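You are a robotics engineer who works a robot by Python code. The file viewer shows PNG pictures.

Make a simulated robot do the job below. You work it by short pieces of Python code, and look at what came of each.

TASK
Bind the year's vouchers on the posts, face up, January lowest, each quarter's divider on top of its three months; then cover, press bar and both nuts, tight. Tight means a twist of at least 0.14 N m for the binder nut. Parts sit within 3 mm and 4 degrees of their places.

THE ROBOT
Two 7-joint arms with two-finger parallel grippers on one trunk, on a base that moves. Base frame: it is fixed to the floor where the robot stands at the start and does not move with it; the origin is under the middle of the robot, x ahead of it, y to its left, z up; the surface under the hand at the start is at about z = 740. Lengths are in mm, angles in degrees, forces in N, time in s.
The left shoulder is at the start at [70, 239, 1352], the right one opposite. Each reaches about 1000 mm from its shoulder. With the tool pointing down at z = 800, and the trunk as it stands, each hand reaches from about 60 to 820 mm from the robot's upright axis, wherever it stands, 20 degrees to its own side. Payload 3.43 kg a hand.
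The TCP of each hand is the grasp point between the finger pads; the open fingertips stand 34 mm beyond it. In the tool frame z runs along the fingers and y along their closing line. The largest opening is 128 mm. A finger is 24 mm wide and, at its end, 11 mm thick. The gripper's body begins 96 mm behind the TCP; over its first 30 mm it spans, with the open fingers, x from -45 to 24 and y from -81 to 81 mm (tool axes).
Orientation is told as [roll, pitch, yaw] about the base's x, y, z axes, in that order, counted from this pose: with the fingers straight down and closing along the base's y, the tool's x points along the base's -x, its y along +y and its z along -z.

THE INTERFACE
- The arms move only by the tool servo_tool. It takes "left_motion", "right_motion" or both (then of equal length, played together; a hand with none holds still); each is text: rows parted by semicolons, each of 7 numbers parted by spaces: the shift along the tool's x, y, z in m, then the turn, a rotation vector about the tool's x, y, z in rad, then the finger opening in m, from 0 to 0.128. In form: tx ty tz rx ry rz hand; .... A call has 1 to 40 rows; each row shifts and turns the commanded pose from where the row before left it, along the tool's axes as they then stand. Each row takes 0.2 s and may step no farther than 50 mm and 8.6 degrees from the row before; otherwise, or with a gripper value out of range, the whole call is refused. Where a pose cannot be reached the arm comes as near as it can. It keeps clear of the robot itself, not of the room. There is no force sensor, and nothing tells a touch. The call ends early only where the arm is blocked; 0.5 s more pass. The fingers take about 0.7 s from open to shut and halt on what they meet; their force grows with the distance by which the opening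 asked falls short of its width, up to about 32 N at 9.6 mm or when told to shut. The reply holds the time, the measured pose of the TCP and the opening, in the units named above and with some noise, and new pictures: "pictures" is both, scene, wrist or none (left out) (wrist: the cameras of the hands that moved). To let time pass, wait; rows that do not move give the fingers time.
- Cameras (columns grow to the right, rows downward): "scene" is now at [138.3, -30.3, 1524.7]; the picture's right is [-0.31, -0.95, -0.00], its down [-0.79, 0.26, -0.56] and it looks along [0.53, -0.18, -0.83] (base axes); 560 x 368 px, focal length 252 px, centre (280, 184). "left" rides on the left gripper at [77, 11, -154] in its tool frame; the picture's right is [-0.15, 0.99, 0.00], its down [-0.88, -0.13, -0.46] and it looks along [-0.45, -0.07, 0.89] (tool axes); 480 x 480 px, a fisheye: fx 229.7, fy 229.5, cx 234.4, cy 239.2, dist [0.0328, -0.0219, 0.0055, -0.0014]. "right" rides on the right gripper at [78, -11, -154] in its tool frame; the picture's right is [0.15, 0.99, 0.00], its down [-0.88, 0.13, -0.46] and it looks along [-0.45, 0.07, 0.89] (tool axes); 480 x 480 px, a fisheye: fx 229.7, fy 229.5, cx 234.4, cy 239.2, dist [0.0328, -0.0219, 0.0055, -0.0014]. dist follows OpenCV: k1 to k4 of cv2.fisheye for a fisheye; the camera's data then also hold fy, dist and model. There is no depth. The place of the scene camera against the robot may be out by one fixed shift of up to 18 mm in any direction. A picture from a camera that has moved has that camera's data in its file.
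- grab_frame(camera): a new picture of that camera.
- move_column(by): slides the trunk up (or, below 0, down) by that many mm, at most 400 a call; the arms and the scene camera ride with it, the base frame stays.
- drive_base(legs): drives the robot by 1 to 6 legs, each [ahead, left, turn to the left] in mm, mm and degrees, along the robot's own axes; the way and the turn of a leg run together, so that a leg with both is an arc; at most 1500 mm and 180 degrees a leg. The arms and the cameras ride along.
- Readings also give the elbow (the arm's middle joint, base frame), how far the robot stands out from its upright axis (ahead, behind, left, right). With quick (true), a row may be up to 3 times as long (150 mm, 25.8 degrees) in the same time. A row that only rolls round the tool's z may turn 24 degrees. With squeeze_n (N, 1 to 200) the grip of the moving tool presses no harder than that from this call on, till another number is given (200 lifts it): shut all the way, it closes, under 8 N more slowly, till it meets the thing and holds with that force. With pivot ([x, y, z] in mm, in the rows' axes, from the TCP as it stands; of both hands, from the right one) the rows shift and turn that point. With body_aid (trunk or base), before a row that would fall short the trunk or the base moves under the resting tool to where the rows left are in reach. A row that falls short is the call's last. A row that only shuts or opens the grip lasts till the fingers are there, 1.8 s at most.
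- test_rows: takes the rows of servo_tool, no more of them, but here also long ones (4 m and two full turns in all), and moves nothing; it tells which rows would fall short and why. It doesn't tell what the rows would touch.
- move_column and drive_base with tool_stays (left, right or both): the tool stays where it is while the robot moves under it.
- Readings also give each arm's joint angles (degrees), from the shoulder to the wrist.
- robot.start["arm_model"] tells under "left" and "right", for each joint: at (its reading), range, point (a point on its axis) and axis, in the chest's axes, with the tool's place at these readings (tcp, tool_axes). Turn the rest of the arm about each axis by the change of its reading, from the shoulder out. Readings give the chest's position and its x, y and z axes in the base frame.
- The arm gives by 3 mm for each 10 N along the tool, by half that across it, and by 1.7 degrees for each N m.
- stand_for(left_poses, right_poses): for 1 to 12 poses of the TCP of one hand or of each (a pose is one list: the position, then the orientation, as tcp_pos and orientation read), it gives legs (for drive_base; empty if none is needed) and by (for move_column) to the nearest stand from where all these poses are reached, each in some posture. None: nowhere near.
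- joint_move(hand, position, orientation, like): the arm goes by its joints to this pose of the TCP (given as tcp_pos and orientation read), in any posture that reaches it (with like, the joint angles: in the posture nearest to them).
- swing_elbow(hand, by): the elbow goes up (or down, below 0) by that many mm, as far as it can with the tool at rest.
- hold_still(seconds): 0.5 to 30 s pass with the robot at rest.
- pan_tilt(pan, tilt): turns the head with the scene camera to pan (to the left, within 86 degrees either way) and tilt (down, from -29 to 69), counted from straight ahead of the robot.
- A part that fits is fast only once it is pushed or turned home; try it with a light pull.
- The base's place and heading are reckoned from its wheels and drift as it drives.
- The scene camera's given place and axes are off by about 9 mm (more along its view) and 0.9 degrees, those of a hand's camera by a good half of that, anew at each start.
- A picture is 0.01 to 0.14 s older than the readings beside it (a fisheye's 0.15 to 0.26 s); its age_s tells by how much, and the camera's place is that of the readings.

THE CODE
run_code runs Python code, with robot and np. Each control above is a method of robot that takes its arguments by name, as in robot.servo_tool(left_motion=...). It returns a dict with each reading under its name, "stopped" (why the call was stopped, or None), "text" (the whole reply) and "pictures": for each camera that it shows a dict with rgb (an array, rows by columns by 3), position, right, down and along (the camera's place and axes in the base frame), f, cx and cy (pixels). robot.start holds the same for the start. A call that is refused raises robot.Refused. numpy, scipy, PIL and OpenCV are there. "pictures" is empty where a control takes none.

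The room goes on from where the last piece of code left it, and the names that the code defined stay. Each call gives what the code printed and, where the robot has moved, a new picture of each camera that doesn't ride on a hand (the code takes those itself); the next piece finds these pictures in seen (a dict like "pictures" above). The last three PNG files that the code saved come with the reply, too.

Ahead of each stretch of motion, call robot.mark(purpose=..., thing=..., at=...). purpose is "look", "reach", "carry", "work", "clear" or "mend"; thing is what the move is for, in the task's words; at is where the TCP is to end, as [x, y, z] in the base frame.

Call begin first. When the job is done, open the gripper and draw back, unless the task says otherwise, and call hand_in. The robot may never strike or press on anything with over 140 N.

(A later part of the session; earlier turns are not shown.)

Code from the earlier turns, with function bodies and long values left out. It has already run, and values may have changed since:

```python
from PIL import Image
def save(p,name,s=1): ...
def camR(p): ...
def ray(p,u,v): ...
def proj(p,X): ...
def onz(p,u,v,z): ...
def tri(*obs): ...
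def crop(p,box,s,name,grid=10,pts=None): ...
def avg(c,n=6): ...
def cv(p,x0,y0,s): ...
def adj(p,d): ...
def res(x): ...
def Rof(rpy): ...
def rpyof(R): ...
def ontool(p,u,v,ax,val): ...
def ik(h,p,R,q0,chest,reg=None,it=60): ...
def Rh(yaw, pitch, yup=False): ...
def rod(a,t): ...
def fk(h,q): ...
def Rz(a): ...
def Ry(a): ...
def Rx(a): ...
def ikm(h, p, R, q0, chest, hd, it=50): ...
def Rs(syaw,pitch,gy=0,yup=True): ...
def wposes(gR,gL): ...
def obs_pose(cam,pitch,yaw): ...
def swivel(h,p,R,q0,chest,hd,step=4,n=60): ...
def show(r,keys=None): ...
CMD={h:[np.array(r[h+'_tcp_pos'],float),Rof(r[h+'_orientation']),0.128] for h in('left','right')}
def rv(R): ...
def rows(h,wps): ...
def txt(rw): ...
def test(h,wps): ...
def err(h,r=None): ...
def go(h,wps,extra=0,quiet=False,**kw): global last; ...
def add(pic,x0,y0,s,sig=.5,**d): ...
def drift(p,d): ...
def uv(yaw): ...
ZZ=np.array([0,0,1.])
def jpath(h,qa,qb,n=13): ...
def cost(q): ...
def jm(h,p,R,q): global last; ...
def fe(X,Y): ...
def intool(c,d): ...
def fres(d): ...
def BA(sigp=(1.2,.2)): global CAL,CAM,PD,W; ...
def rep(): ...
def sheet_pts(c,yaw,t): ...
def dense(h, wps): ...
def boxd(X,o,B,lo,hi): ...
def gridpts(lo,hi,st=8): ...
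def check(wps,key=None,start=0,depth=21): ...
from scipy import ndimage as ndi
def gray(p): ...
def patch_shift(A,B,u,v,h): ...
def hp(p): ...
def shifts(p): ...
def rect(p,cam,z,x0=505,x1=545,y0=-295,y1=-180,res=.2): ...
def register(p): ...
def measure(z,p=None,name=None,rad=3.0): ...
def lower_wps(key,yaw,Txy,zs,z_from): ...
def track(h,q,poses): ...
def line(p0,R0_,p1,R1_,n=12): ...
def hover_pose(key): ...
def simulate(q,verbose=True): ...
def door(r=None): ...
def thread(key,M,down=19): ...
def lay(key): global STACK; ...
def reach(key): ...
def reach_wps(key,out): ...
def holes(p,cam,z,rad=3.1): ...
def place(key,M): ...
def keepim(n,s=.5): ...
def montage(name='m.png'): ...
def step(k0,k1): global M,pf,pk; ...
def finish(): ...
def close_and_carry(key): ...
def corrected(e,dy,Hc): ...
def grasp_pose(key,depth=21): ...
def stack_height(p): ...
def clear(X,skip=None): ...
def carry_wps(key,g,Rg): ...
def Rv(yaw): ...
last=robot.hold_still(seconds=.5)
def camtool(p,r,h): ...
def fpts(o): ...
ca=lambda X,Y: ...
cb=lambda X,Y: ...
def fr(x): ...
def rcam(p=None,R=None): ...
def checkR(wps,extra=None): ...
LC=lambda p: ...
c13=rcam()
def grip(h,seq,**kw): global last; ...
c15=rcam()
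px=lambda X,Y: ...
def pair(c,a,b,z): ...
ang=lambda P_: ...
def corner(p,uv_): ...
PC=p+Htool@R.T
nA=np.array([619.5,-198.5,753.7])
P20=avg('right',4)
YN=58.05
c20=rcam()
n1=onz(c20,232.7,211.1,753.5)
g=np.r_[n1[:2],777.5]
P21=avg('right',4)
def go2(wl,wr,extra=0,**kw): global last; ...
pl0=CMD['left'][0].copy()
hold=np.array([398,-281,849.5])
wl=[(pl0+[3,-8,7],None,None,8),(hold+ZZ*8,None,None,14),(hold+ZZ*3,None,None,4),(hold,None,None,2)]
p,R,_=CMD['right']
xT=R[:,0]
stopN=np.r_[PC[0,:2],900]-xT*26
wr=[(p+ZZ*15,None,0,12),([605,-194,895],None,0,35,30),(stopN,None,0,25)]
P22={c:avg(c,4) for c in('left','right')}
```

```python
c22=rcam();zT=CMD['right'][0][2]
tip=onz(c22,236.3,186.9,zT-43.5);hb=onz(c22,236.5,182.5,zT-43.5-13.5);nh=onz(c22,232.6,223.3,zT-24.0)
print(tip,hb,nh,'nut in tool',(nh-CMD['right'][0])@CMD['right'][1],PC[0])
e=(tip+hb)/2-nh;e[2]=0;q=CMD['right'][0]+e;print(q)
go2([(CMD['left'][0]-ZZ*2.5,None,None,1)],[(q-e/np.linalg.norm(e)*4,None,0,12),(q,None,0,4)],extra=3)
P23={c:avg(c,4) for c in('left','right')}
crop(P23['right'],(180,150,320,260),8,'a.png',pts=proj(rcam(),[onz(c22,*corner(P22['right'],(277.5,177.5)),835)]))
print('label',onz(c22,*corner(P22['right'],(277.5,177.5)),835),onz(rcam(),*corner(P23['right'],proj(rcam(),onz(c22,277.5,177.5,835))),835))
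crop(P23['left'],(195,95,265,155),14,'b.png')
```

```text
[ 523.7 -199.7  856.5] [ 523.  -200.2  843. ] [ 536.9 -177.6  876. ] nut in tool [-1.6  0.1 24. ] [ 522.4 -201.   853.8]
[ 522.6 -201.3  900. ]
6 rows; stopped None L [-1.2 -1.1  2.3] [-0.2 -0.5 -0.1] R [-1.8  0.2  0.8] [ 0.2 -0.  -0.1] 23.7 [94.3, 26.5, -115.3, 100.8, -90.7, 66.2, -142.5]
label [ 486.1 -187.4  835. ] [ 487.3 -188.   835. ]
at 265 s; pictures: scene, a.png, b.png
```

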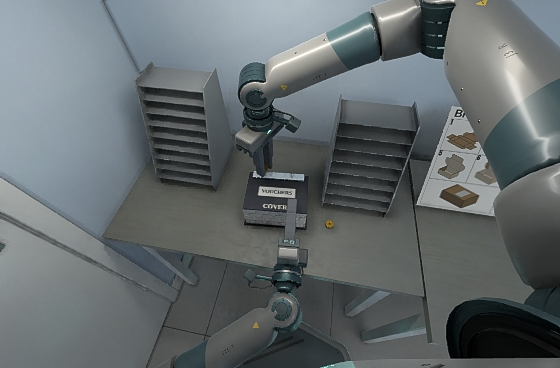

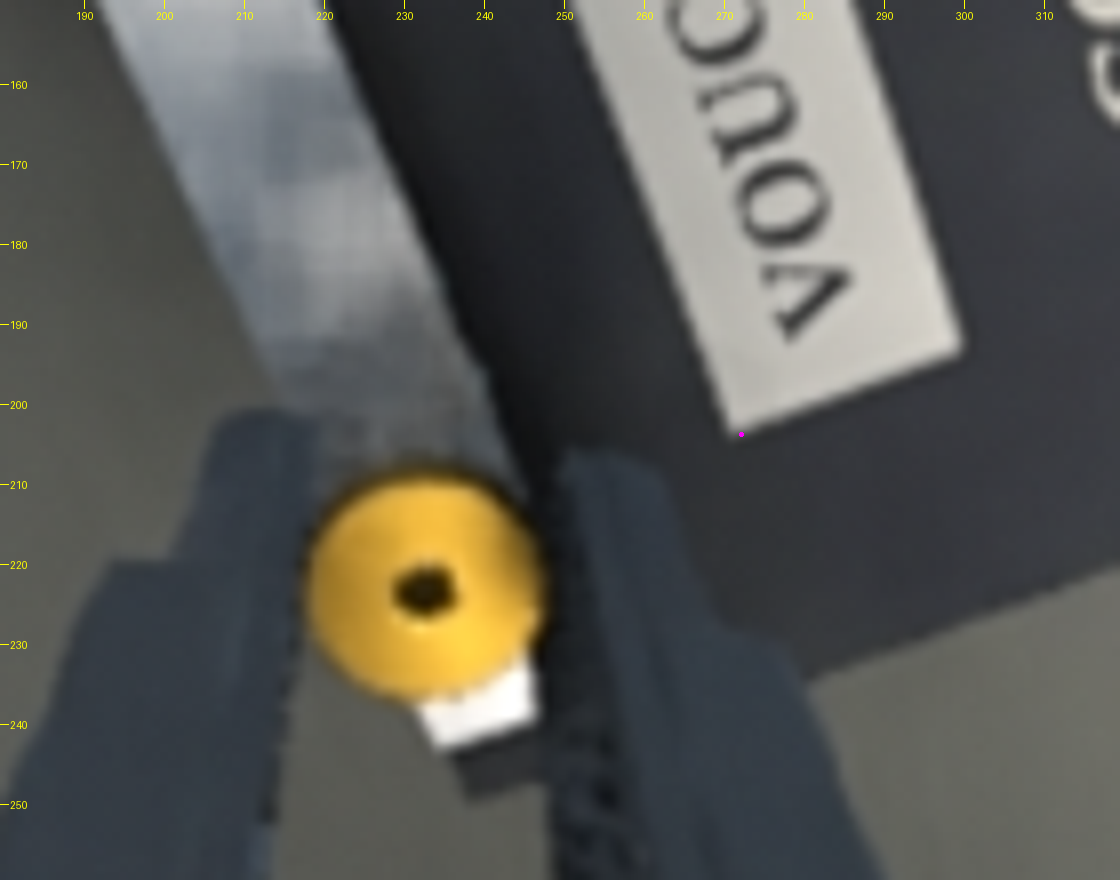

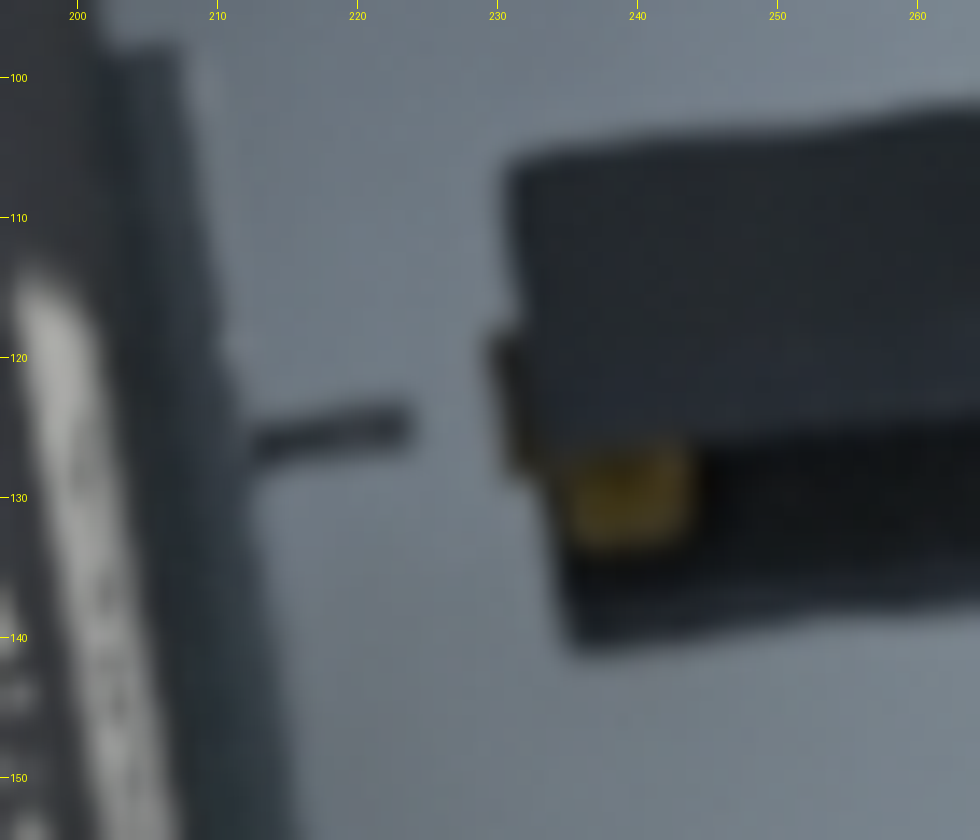

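```python
q=CMD['right'][0]+[1.1,-.7,0]
robot.mark(purpose='carry',thing='binder nut',at=list((q-ZZ*15).round()))
go('right',[(q-ZZ*2,None,0,3),(q-ZZ*14,None,0,3)],extra=2)
P24={c:avg(c,4) for c in('left','right')}
crop(P24['right'],(190,180,290,260),9,'a.png')
crop(P24['left'],(195,95,265,155),12,'b.png')
```

```text
right 7 rows t 266.0 stopped None pos [521.2, -200.3, 885.9] err [-2.5  1.7 -0.1] [ 0.2 -0.  -0.1] open 23.7 q [93.0, 26.4, -115.7, 100.1, -91.8, 65.4, -142.6] elb [513.5, -509.6, 1264.4]
at 266 s; pictures: scene, a.png, b.png
```

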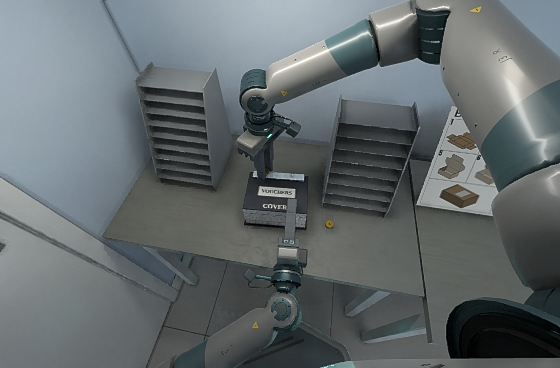

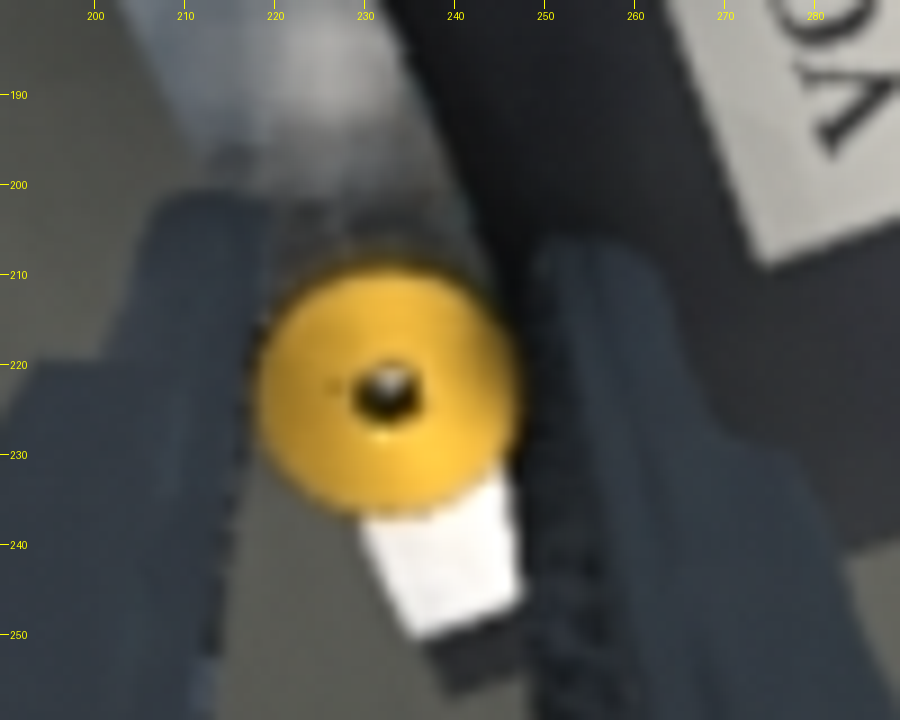

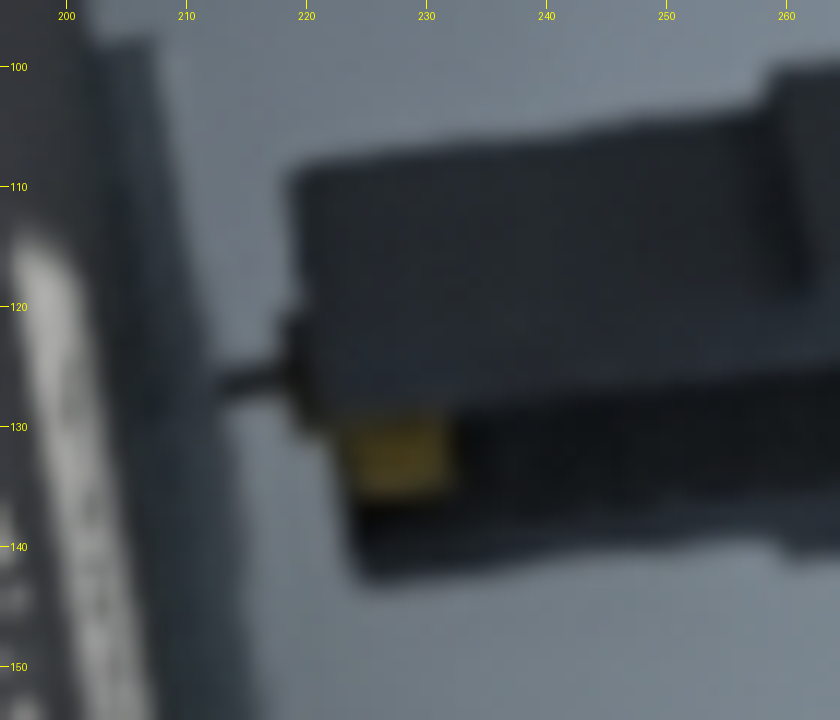

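```python
q=CMD['right'][0].copy()
go('right',[(q-ZZ*7.5,None,0,2.5)],extra=2)
P25={c:avg(c,4) for c in('left','right')}
crop(P25['right'],(190,180,290,260),9,'a.png')
crop(P25['left'],(195,95,265,155),12,'b.png')
```

```text
right 5 rows t 267.1 stopped None pos [522.7, -200.7, 884.5] err [-1.   1.3  6. ] [ 0.1  0.  -0.2] open 23.6 q [93.8, 26.0, -116.7, 99.7, -90.9, 64.6, -142.8] elb [513.1, -505.7, 1266.2]
at 267 s; pictures: scene, a.png, b.png
```

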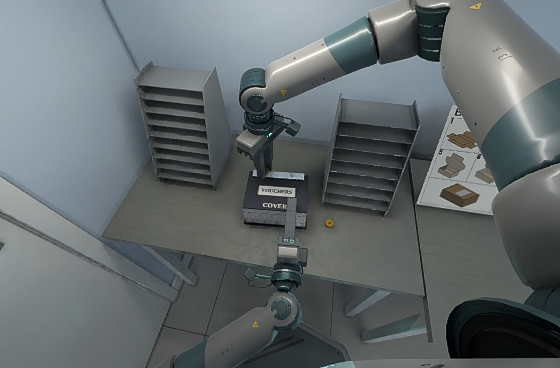

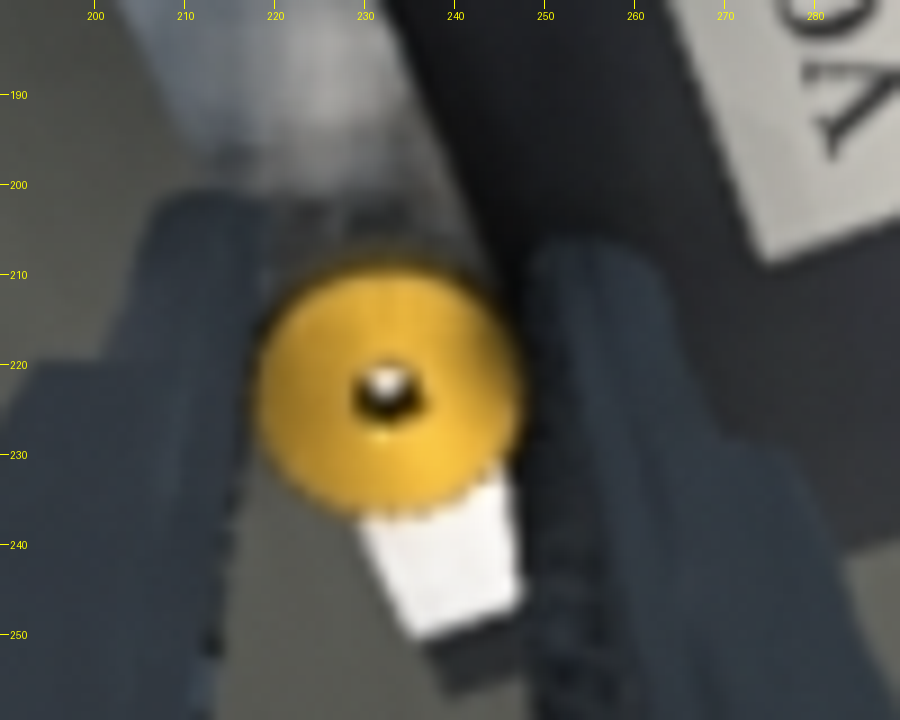

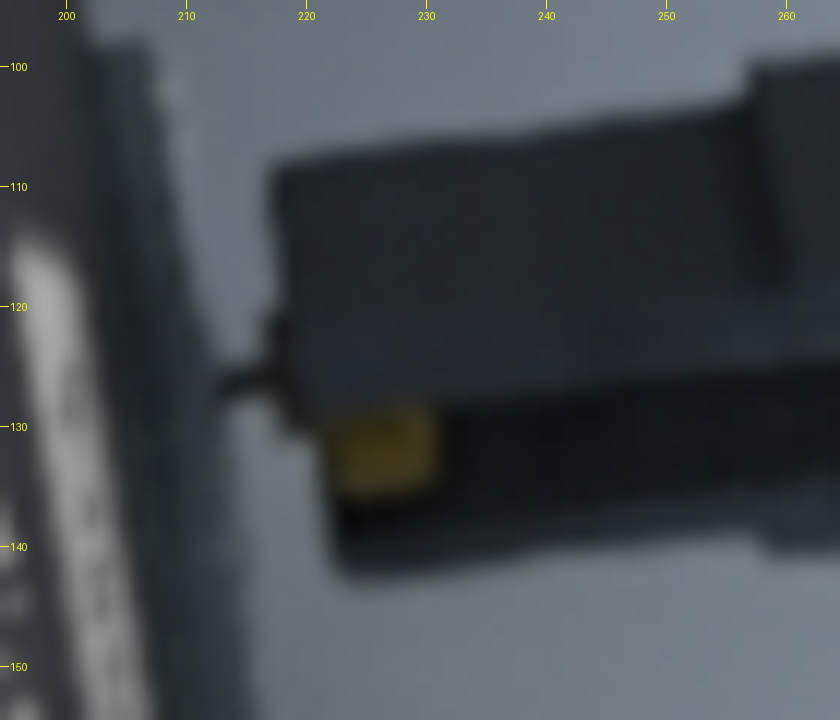

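```python
PIV=np.array([-1.4,0.,0.])
def turn(deg,step=15,dz=0,opening=0,extra=1,**kw):
    # clockwise from above for deg>0, about the nut's axis
    global last
    p,R,_=CMD['right'];rw=[];left_=deg
    if dz:
        d=np.sign(deg)*min(abs(deg),8);rw.append([0,0,-dz/1000,0,0,np.radians(d),opening/1000]);left_-=d
    n=int(np.ceil(abs(left_)/step))
    rw+=[[0,0,0,0,0,np.radians(left_/max(n,1)),opening/1000]]*n+[[0]*6+[opening/1000]]*extra
    r=robot.servo_tool(right_motion=txt(rw),pivot=[float(x) for x in PIV],**kw);last=r
    c=p+R@PIV;Q=R@Rz(deg);CMD['right']=[c-Q@PIV-R[:,2]*dz,Q,opening/1000];e=err('right')
    print('turn',deg,'yaw',round(rpyof(Q)[2],1),'z',r['right_tcp_pos'][2],'err',e[0],np.round(e[1],2).tolist(),'open',r['right_opening'],'j7',r['right_joint angles'][6],'stopped',r['stopped'],'L',err('left')[0])
    if r['stopped'] or 'short' in r['text']:raise RuntimeError(r['text'])
    return r
def side(name='b.png',box=(195,95,265,155)):
    p=avg('left',4);crop(p,box,9,name);return p
robot.mark(purpose='work',thing='binder nut',at=list(CMD['right'][0].round()))
turn(148,15,dz=3,squeeze_n=16)
ps1=side();crop(avg('right',3),(150,130,330,280),6,'a.png')
```

```text
turn 148 yaw -89.9 z 882.3 err [-1.1  0.8  0.8] [0.1, 0.1, -0.05] open 22.4 j7 5.0 stopped None L [-0.9 -0.8  2.3]
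at 270 s; pictures: scene, b.png, a.png
```

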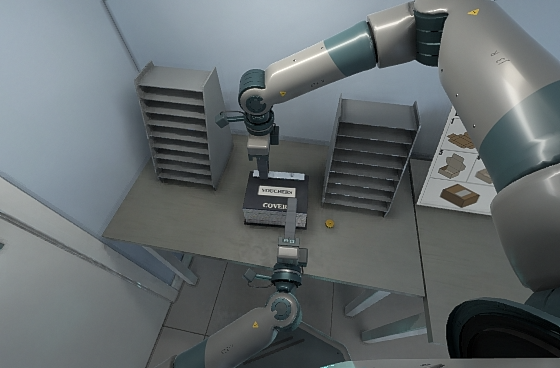

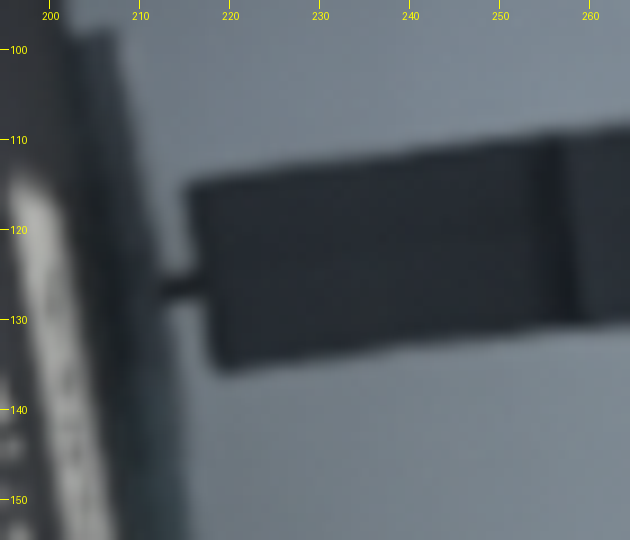

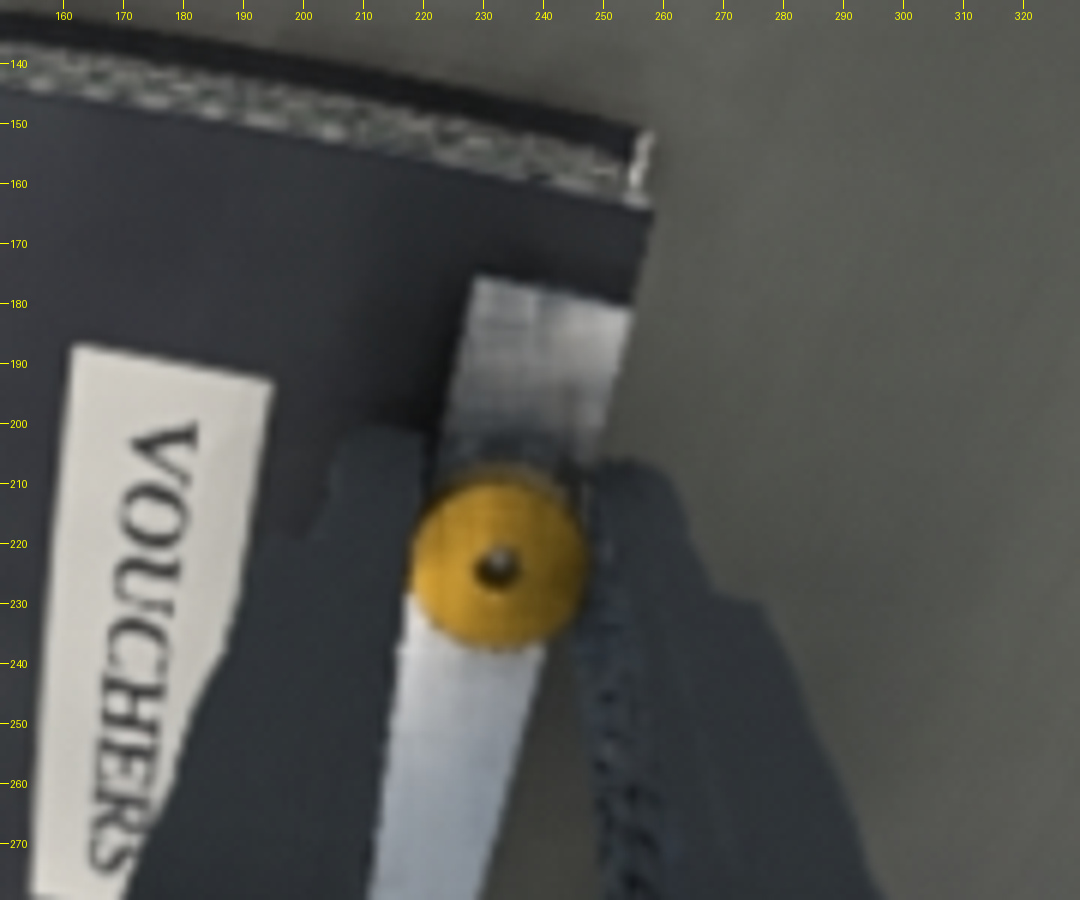

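```python
turn(150,19)
ps2=side();crop(avg('right',3),(150,130,330,280),6,'a.png')
```

```text
turn 150 yaw 120.0 z 882.4 err [-1.4  1.5  0.9] [0.14, -0.04, -0.35] open 22.4 j7 155.4 stopped None L [-0.8 -0.8  2.3]
at 272 s; pictures: scene, b.png, a.png
```

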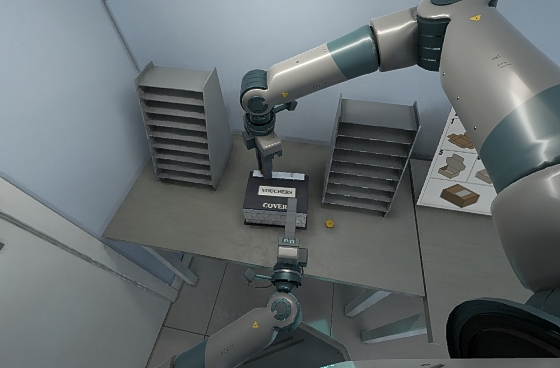

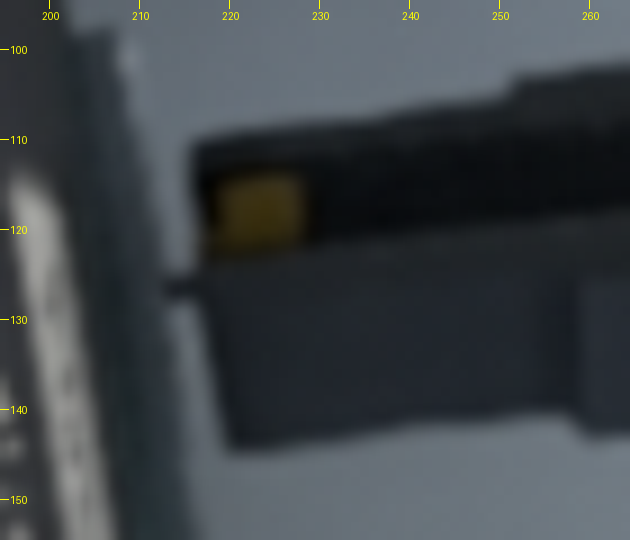

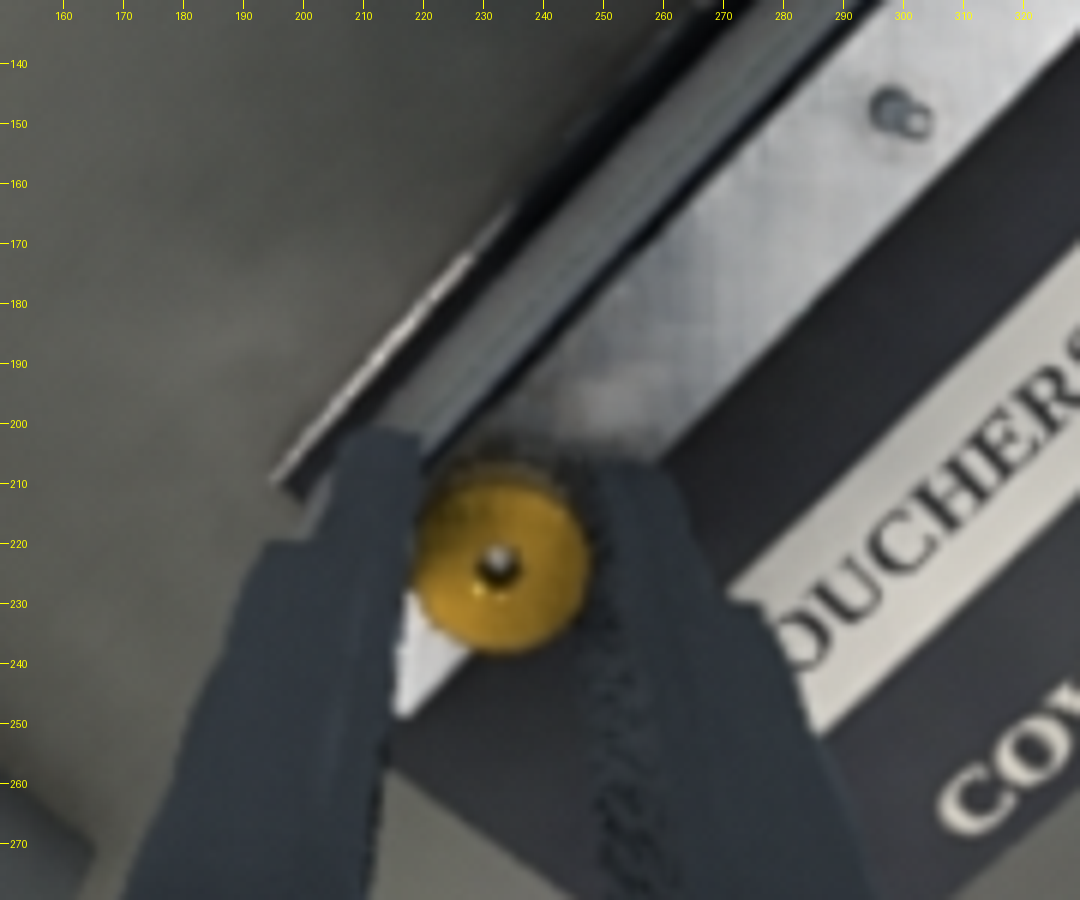

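```python
grip('right',[35])
turn(-240,23,opening=35,extra=1)
ps3=side(box=(200,105,245,145));crop(ps3,(200,105,245,145),20,'b.png',grid=5);crop(avg('right',3),(190,180,290,260),9,'a.png')
crop(P25['left'],(200,105,245,145),20,'c.png',grid=5)
```

```text
right opening 34.7 err [-1.6  0.7 -0.6] [ 0.   0.  -0.2] stopped None
turn -240 yaw 0.0 z 881.7 err [-0.6  1.5  0.2] [0.1, 0.2, -0.15] open 34.7 j7 -84.8 stopped None L [ 0.6 -1.   2.2]
at 275 s; pictures: scene, b.png, a.png, c.png
```

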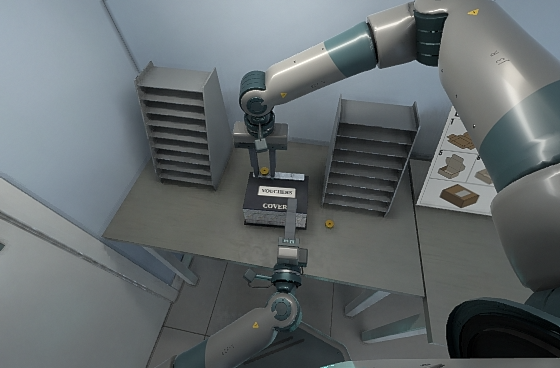

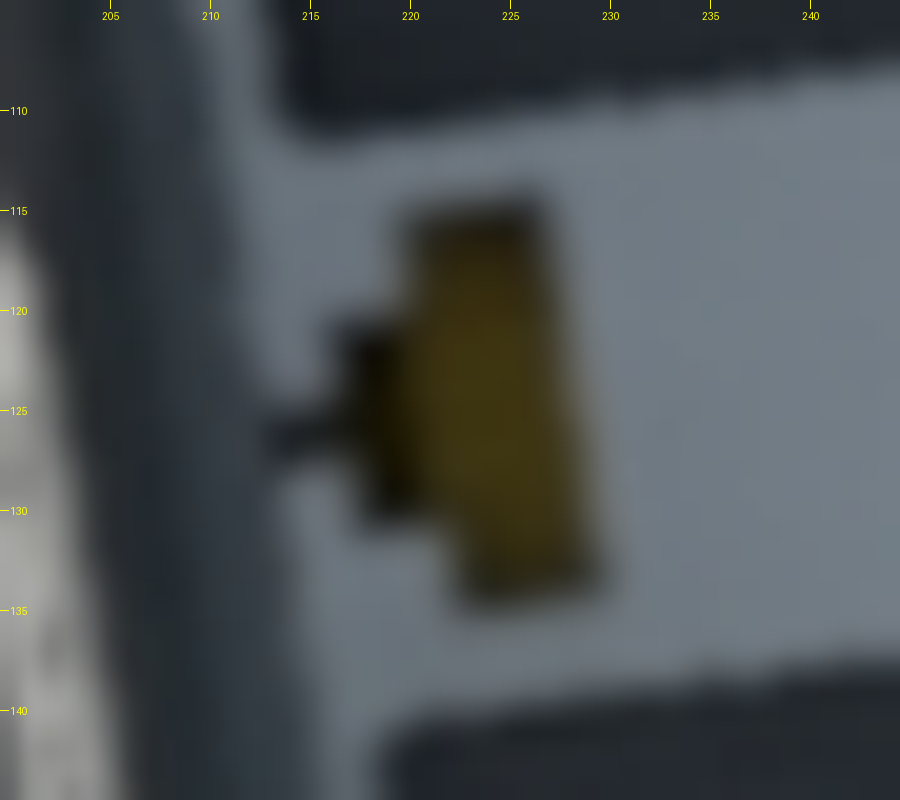

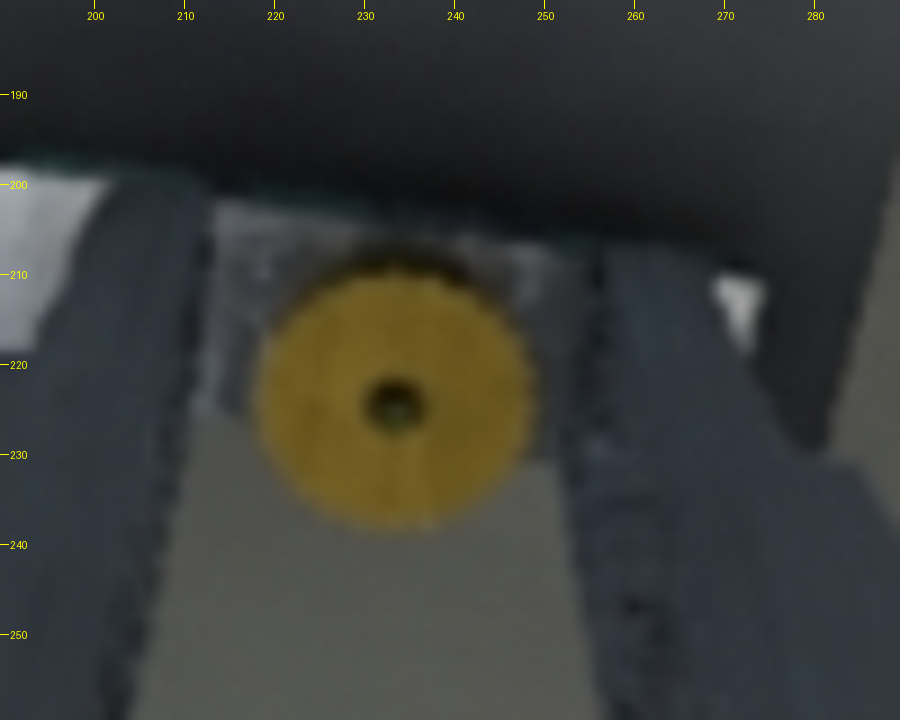

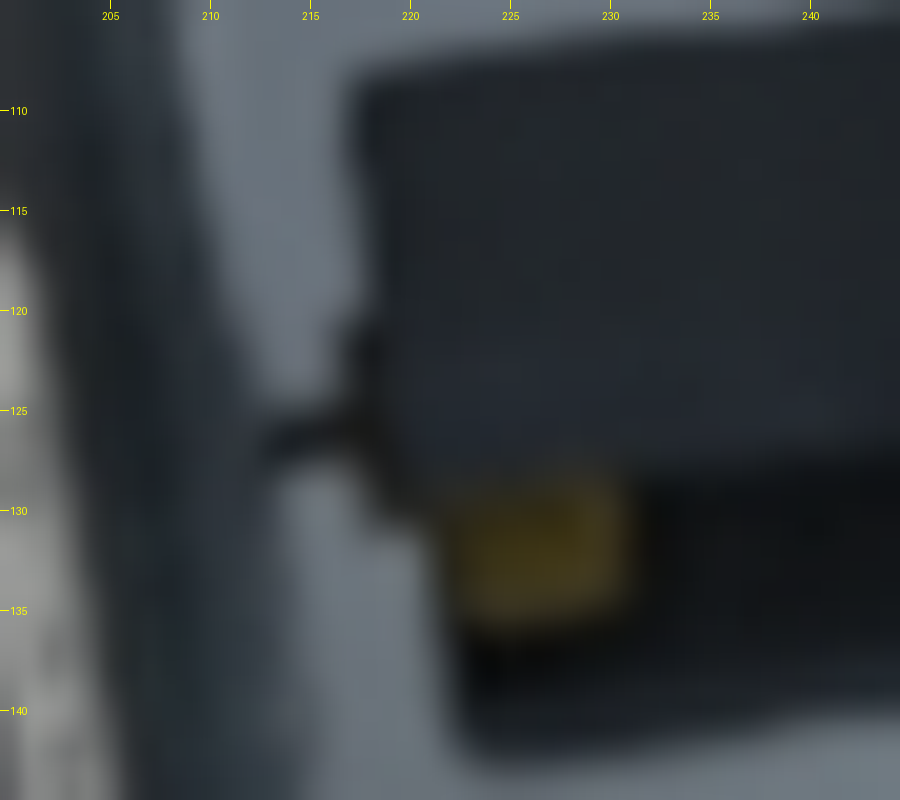

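```python
def nut_height(p,v0=125.5,u0=228):
    # edges along the post's direction in the side picture: bar top, nut top
    G=gray(p);d=np.array([1,-.12]);d/=np.linalg.norm(d);n=np.array([.12,1])/np.hypot(.12,1);s=np.arange(-25,12,.05)
    def prof(offs):
        return np.mean([ndi.map_coordinates(G,[v0+s*d[1]+o*n[1],u0+s*d[0]+o*n[0]],order=3) for o in offs],0)
    pr=prof(np.linspace(-6,6,13));g_=np.gradient(ndi.gaussian_filter1d(pr,8));m=s>-10.5;top=s[m][g_[m].argmax()]
    pr=prof([-11.7,-11.2,11.2,11.7]);g_=np.gradient(ndi.gaussian_filter1d(pr,8));m=(s<-12)&(s>-20);bar=s[m][g_[m].argmax()]
    return round(top,2),round(bar,2),round((top-bar)*1.2,2)
print(nut_height(ps3))
def stroke(back,fwd,push=1.3,look=None,**kw):
    if back:turn(-back,23,opening=35,extra=0)
    grip('right',[0],**kw)
    r=turn(fwd,20,dz=-push,extra=1)
    grip('right',[35])
    if look:turn(-look,23,dz=push,opening=35,extra=1)
    return r
stroke(76,320,look=244)
ps4=avg('left',6);print(nut_height(ps4));crop(ps4,(200,105,245,145),20,'b.png',grid=5);crop(avg('right',3),(190,180,290,260),9,'a.png')
```

```text
(np.float64(0.35), np.float64(-14.95), np.float64(18.36))
turn -76 yaw 76.0 z 881.2 err [-1.4  0.4 -0.3] [0.36, 0.22, 0.05] open 34.7 j7 -161.1 stopped None L [ 0.6 -1.   2.1]
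right opening 22.6 err [-0.7  0.9  0.7] [ 0.   0.2 -0.2] stopped None
turn 320 yaw 116.0 z 880.9 err [-1.6 -0.2  0.7] [0.09, -0.18, -0.15] open 22.8 j7 159.4 stopped None L [ 0.5 -1.   2.1]
right opening 34.4 err [-0.4  0.5  0. ] [ 0.1 -0.2 -0.1] stopped None
turn -244 yaw 0.0 z 881.9 err [0.6 1.6 0.4] [0.0, 0.2, -0.35] open 34.4 j7 -84.6 stopped None L [ 0.5 -1.   2.1]
(np.float64(-0.15), np.float64(-14.8), np.float64(17.58))
at 285 s; pictures: scene, b.png, a.png
```

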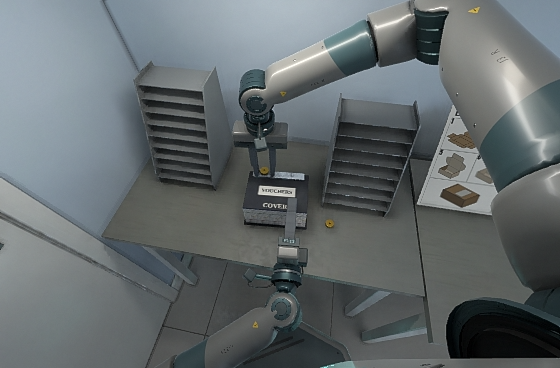

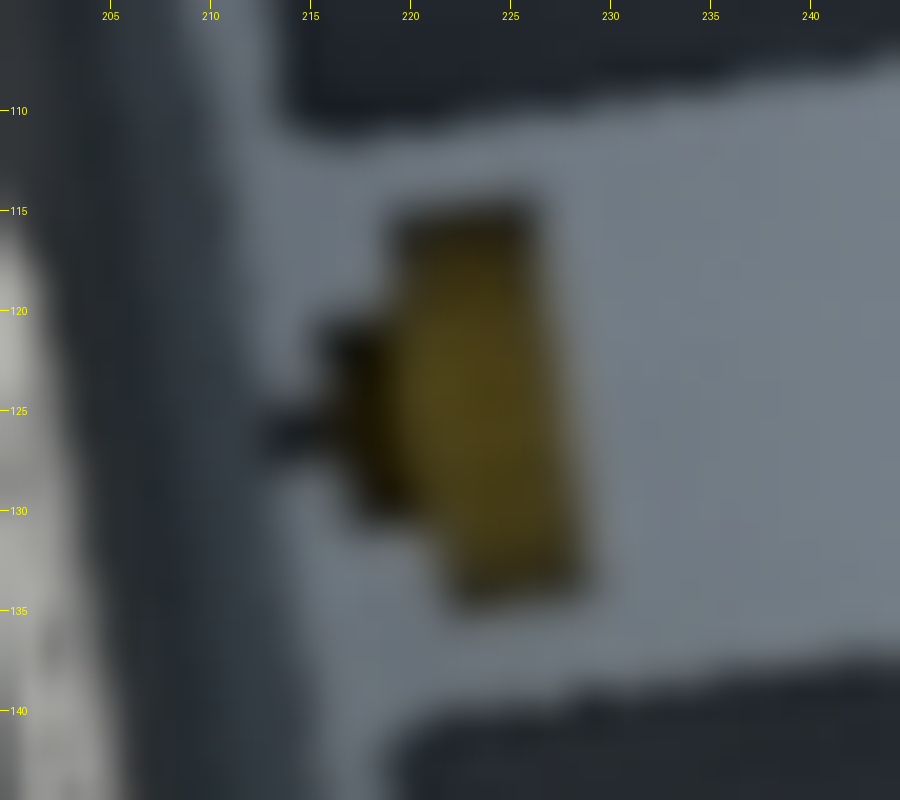

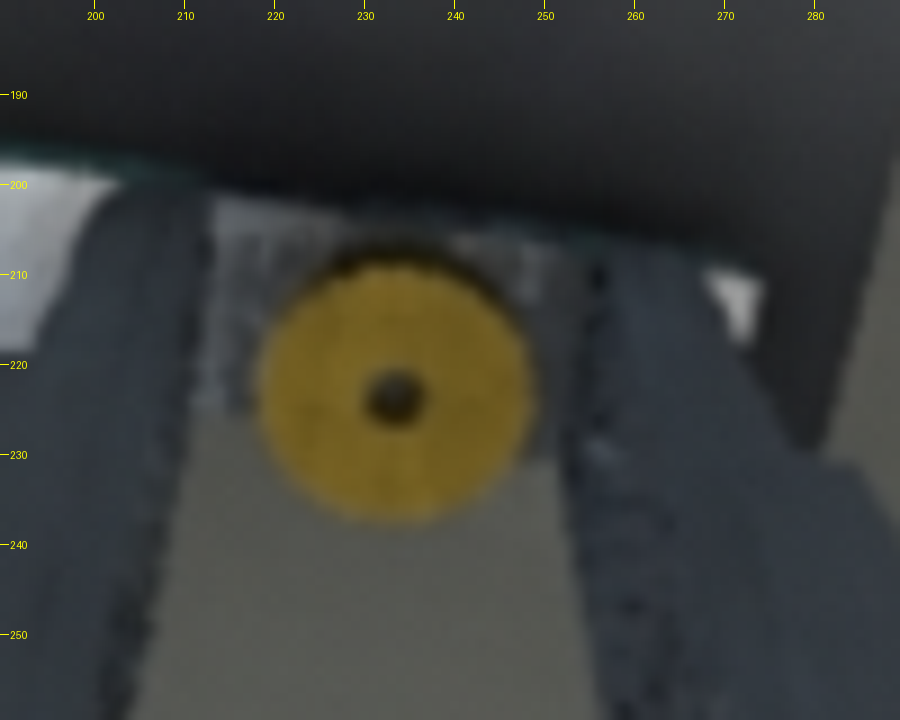

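```python
def cycle(back,fwd,opening=35,step=23.6,**kw):
    # open, wind back, shut, turn clockwise: one call
    global last
    p,R,o0=CMD['right'];o=opening/1000;rw=[]
    if o0<.02:rw+=[[0]*6+[o]]
    if back:n=int(np.ceil(back/23.6));rw+=[[0,0,0,0,0,-np.radians(back/n),o]]*n
    rw+=[[0]*7];n=int(np.ceil(fwd/step));rw+=[[0,0,0,0,0,np.radians(fwd/n),0]]*n
    r=robot.servo_tool(right_motion=txt(rw),pivot=[float(x) for x in PIV],**kw);last=r
    c=p+R@PIV;Q=R@Rz(fwd-back);CMD['right']=[c-Q@PIV,Q,0];e=err('right')
    print('t',r['time'],'yaw',round(rpyof(Q)[2],1),'err',e[0],'twist lag',round(e[1][2],2),'open',r['right_opening'],'j7',r['right_joint angles'][6],'stopped',r['stopped'],'L',err('left')[0])
    if r['stopped'] or 'short' in r['text']:raise RuntimeError(r['text'])
    return e[1][2]
lag=cycle(80,330)
for i in range(3):
    if lag>.3:break
    lag=cycle(330,330)
grip('right',[35]);turn(-250,23,opening=35,extra=1)
ps5=avg('left',6);print(nut_height(ps5));crop(ps5,(200,105,245,145),20,'b.png',grid=5);crop(avg('right',3),(190,180,290,260),9,'a.png')
```

```text
t 290.2 yaw 110.0 err [-1.1  1.2  1.3] twist lag -0.35 open 22.5 j7 165.5 stopped None L [ 0.5 -0.8  2.2]
t 297.8 yaw 110.0 err [-1.4  3.  -0.7] twist lag -0.15 open 22.5 j7 165.2 stopped None L [ 0.5 -0.7  2.2]
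t 305.9 yaw 110.0 err [-1.2  1.3  0.7] twist lag -0.05 open 24.3 j7 164.8 stopped None L [ 0.5 -1.   2.1]
t 313.8 yaw 110.0 err [-1.1  1.2  0.4] twist lag 0.05 open 24.3 j7 164.8 stopped None L [ 0.5 -1.   2.2]
right opening 35.3 err [-1.3  1.6  0.4] [0.  0.  0.1] stopped None
turn -250 yaw 0.0 z 881.7 err [-2.1  1.4  0.2] [0.1, 0.2, -0.25] open 35.3 j7 -84.5 stopped None L [ 0.6 -1.   2.1]
(np.float64(-1.85), np.float64(-14.95), np.float64(15.72))
at 317 s; pictures: scene, b.png, a.png
```

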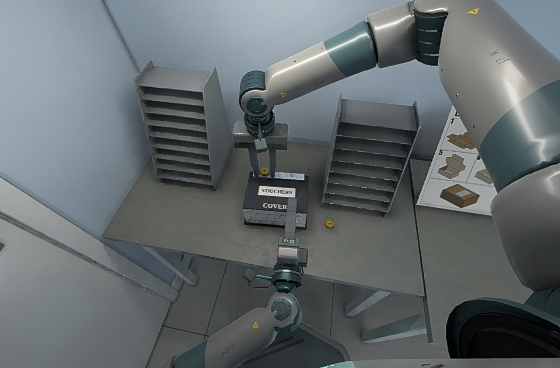

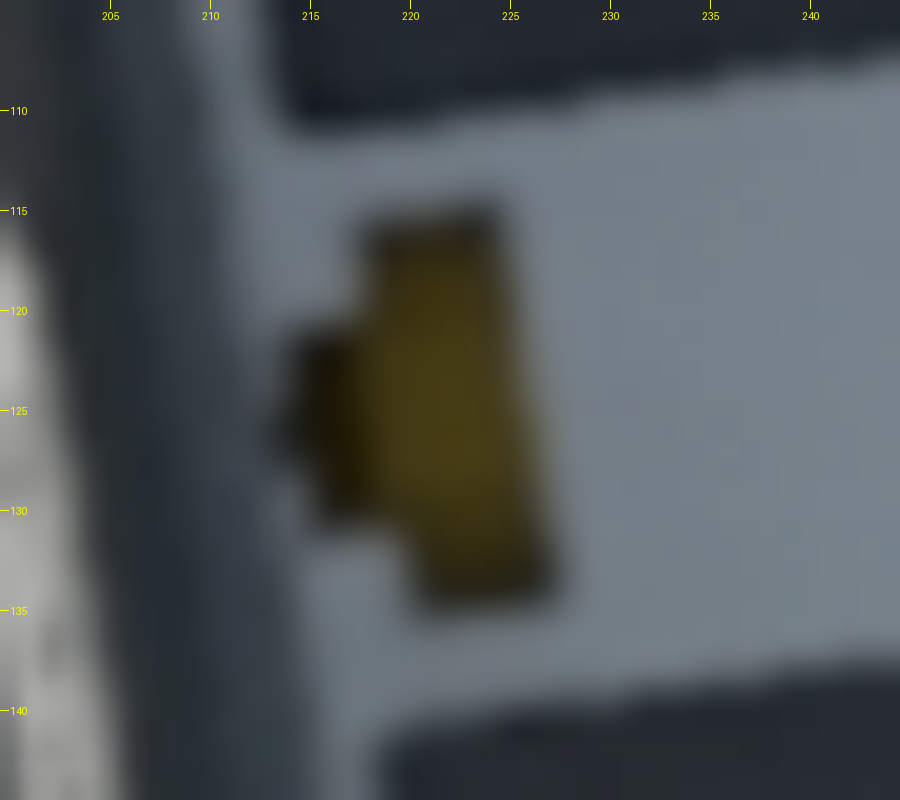

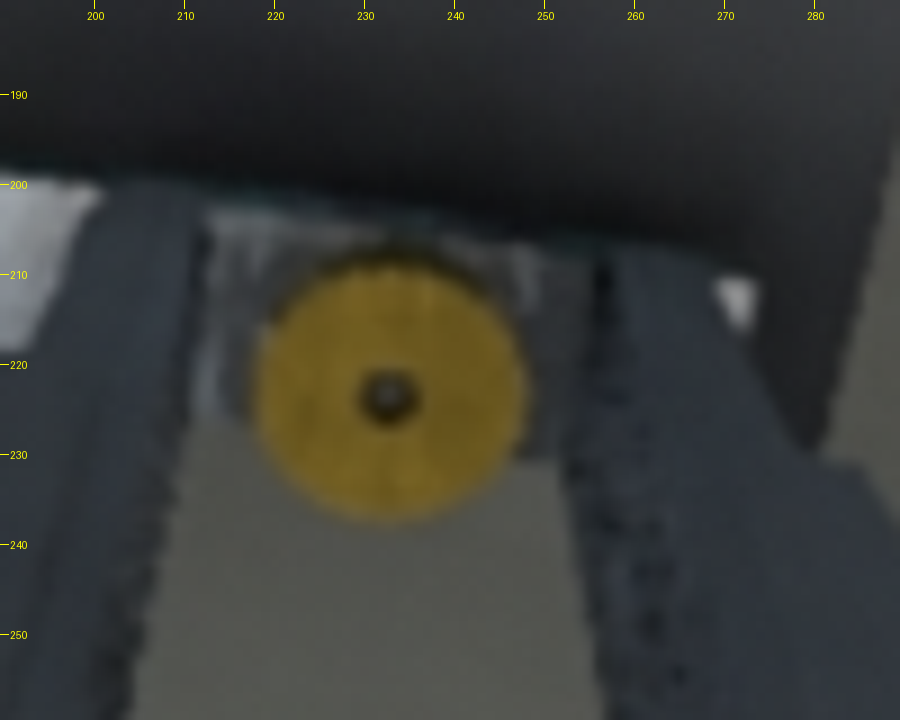

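```python
pr5=avg('right',12)
lag=cycle(80,330)
grip('right',[35]);turn(-250,23,opening=35,extra=1)
ps6=avg('left',10);pr6=avg('right',12);print(nut_height(ps5),nut_height(ps6));crop(ps6,(200,105,245,145),16,'b.png',grid=5)
def nutface(p,box=(212,203,254,245)):
    G=p['rgb'].astype(float)[box[1]:box[3],box[0]:box[2]].sum(2);c=G[12:30,12:30];m=np.median(c)
    return np.array(Image.fromarray(np.clip(128+(G-m)*6,0,255).astype(np.uint8)).resize((500,500),Image.BICUBIC))
Image.fromarray(np.c_[nutface(pr5),nutface(pr6)]).save('a.png')
```

```text
t 322.5 yaw 110.0 err [-0.5  0.6 -0.2] twist lag 0.05 open 24.1 j7 165.0 stopped None L [ 0.6 -1.   2.2]
right opening 35.3 err [-0.8  0.4  0. ] [ 0.3 -0.2  0. ] stopped None
turn -250 yaw 0.0 z 882.1 err [-1.3  1.1  0.6] [-0.0, 0.1, 0.05] open 35.3 j7 -84.8 stopped None L [ 0.6 -1.   2.1]
(np.float64(-1.85), np.float64(-14.95), np.float64(15.72)) (np.float64(-1.95), np.float64(-15.7), np.float64(16.5))
at 326 s; pictures: scene, b.png, a.png
```

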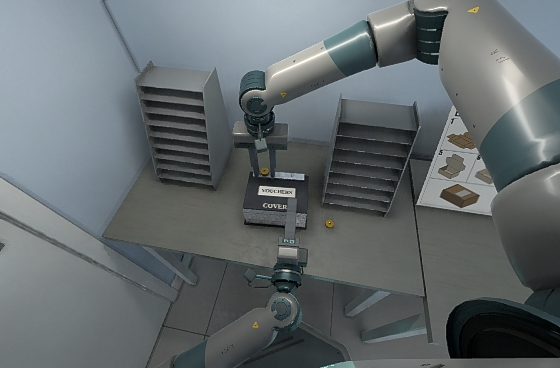

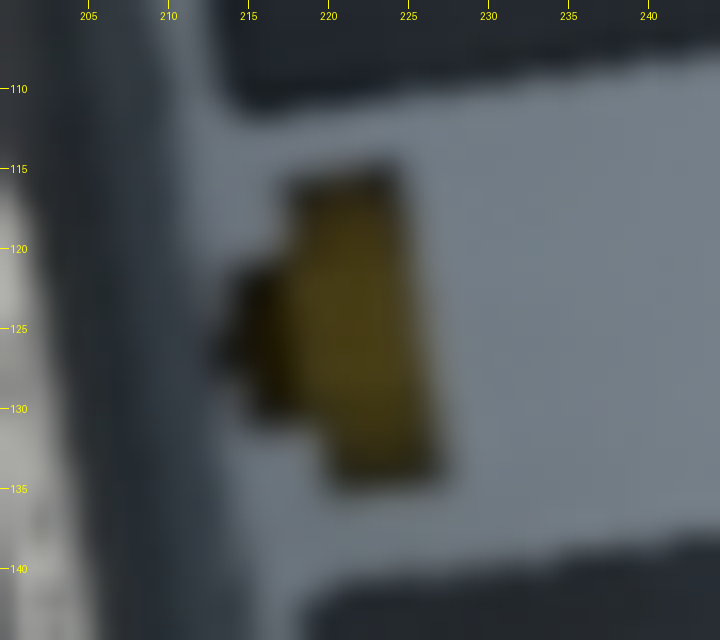

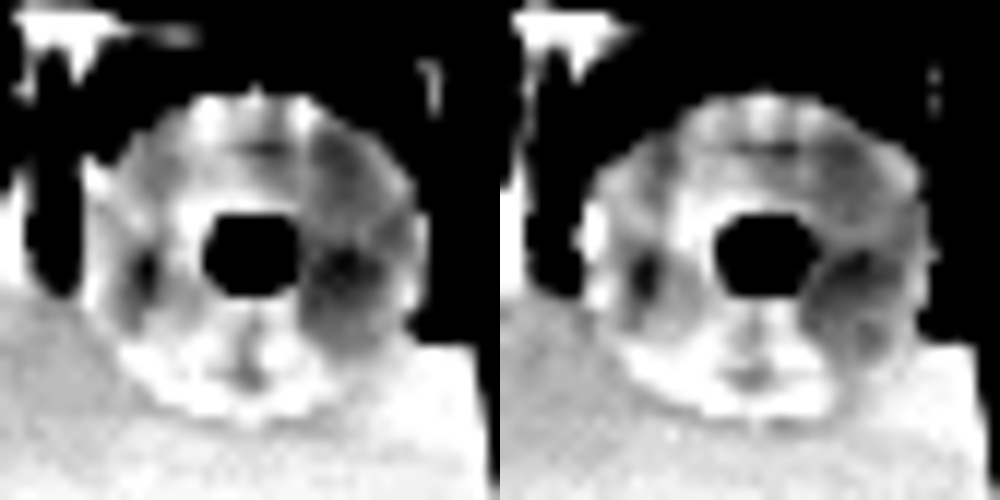

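```python
turn(-60,23,opening=35,extra=0)
lag0=[round(err('right')[1][2],2)]
grip('right',[0,0],squeeze_n=200)
for i in range(3):
    turn(20,10,extra=0)
ps7=avg('left',10);crop(ps7,(200,105,245,145),16,'b.png',grid=5);print(nut_height(ps7))
crop(avg('right',3),(150,130,330,280),6,'a.png')
```

```text
turn -60 yaw 60.0 z 882.2 err [-0.   0.   0.7] [0.29, 0.3, -0.25] open 35.3 j7 -144.9 stopped None L [ 0.6 -1.   2.1]
right opening 23.8 err [-0.5  0.   0.6] [ 0.2 -0.1 -0.2] stopped None
turn 20 yaw 40.0 z 881.5 err [-1.2 -0.3  0. ] [0.28, -0.02, 0.65] open 22.6 j7 -125.3 stopped None L [ 0.5 -0.9  2.1]
turn 20 yaw 20.0 z 880.0 err [-0.3  2.  -1.5] [-0.13, 0.06, 0.35] open 24.2 j7 -105.0 stopped None L [ 0.5 -0.9  2.3]
turn 20 yaw 0.0 z 879.7 err [-0.4  2.  -1.8] [-0.0, 0.3, 0.05] open 22.3 j7 -85.0 stopped None L [ 0.4 -0.9  2.1]
(np.float64(-1.8), np.float64(-15.55), np.float64(16.5))
at 330 s; pictures: scene, b.png, a.png
```

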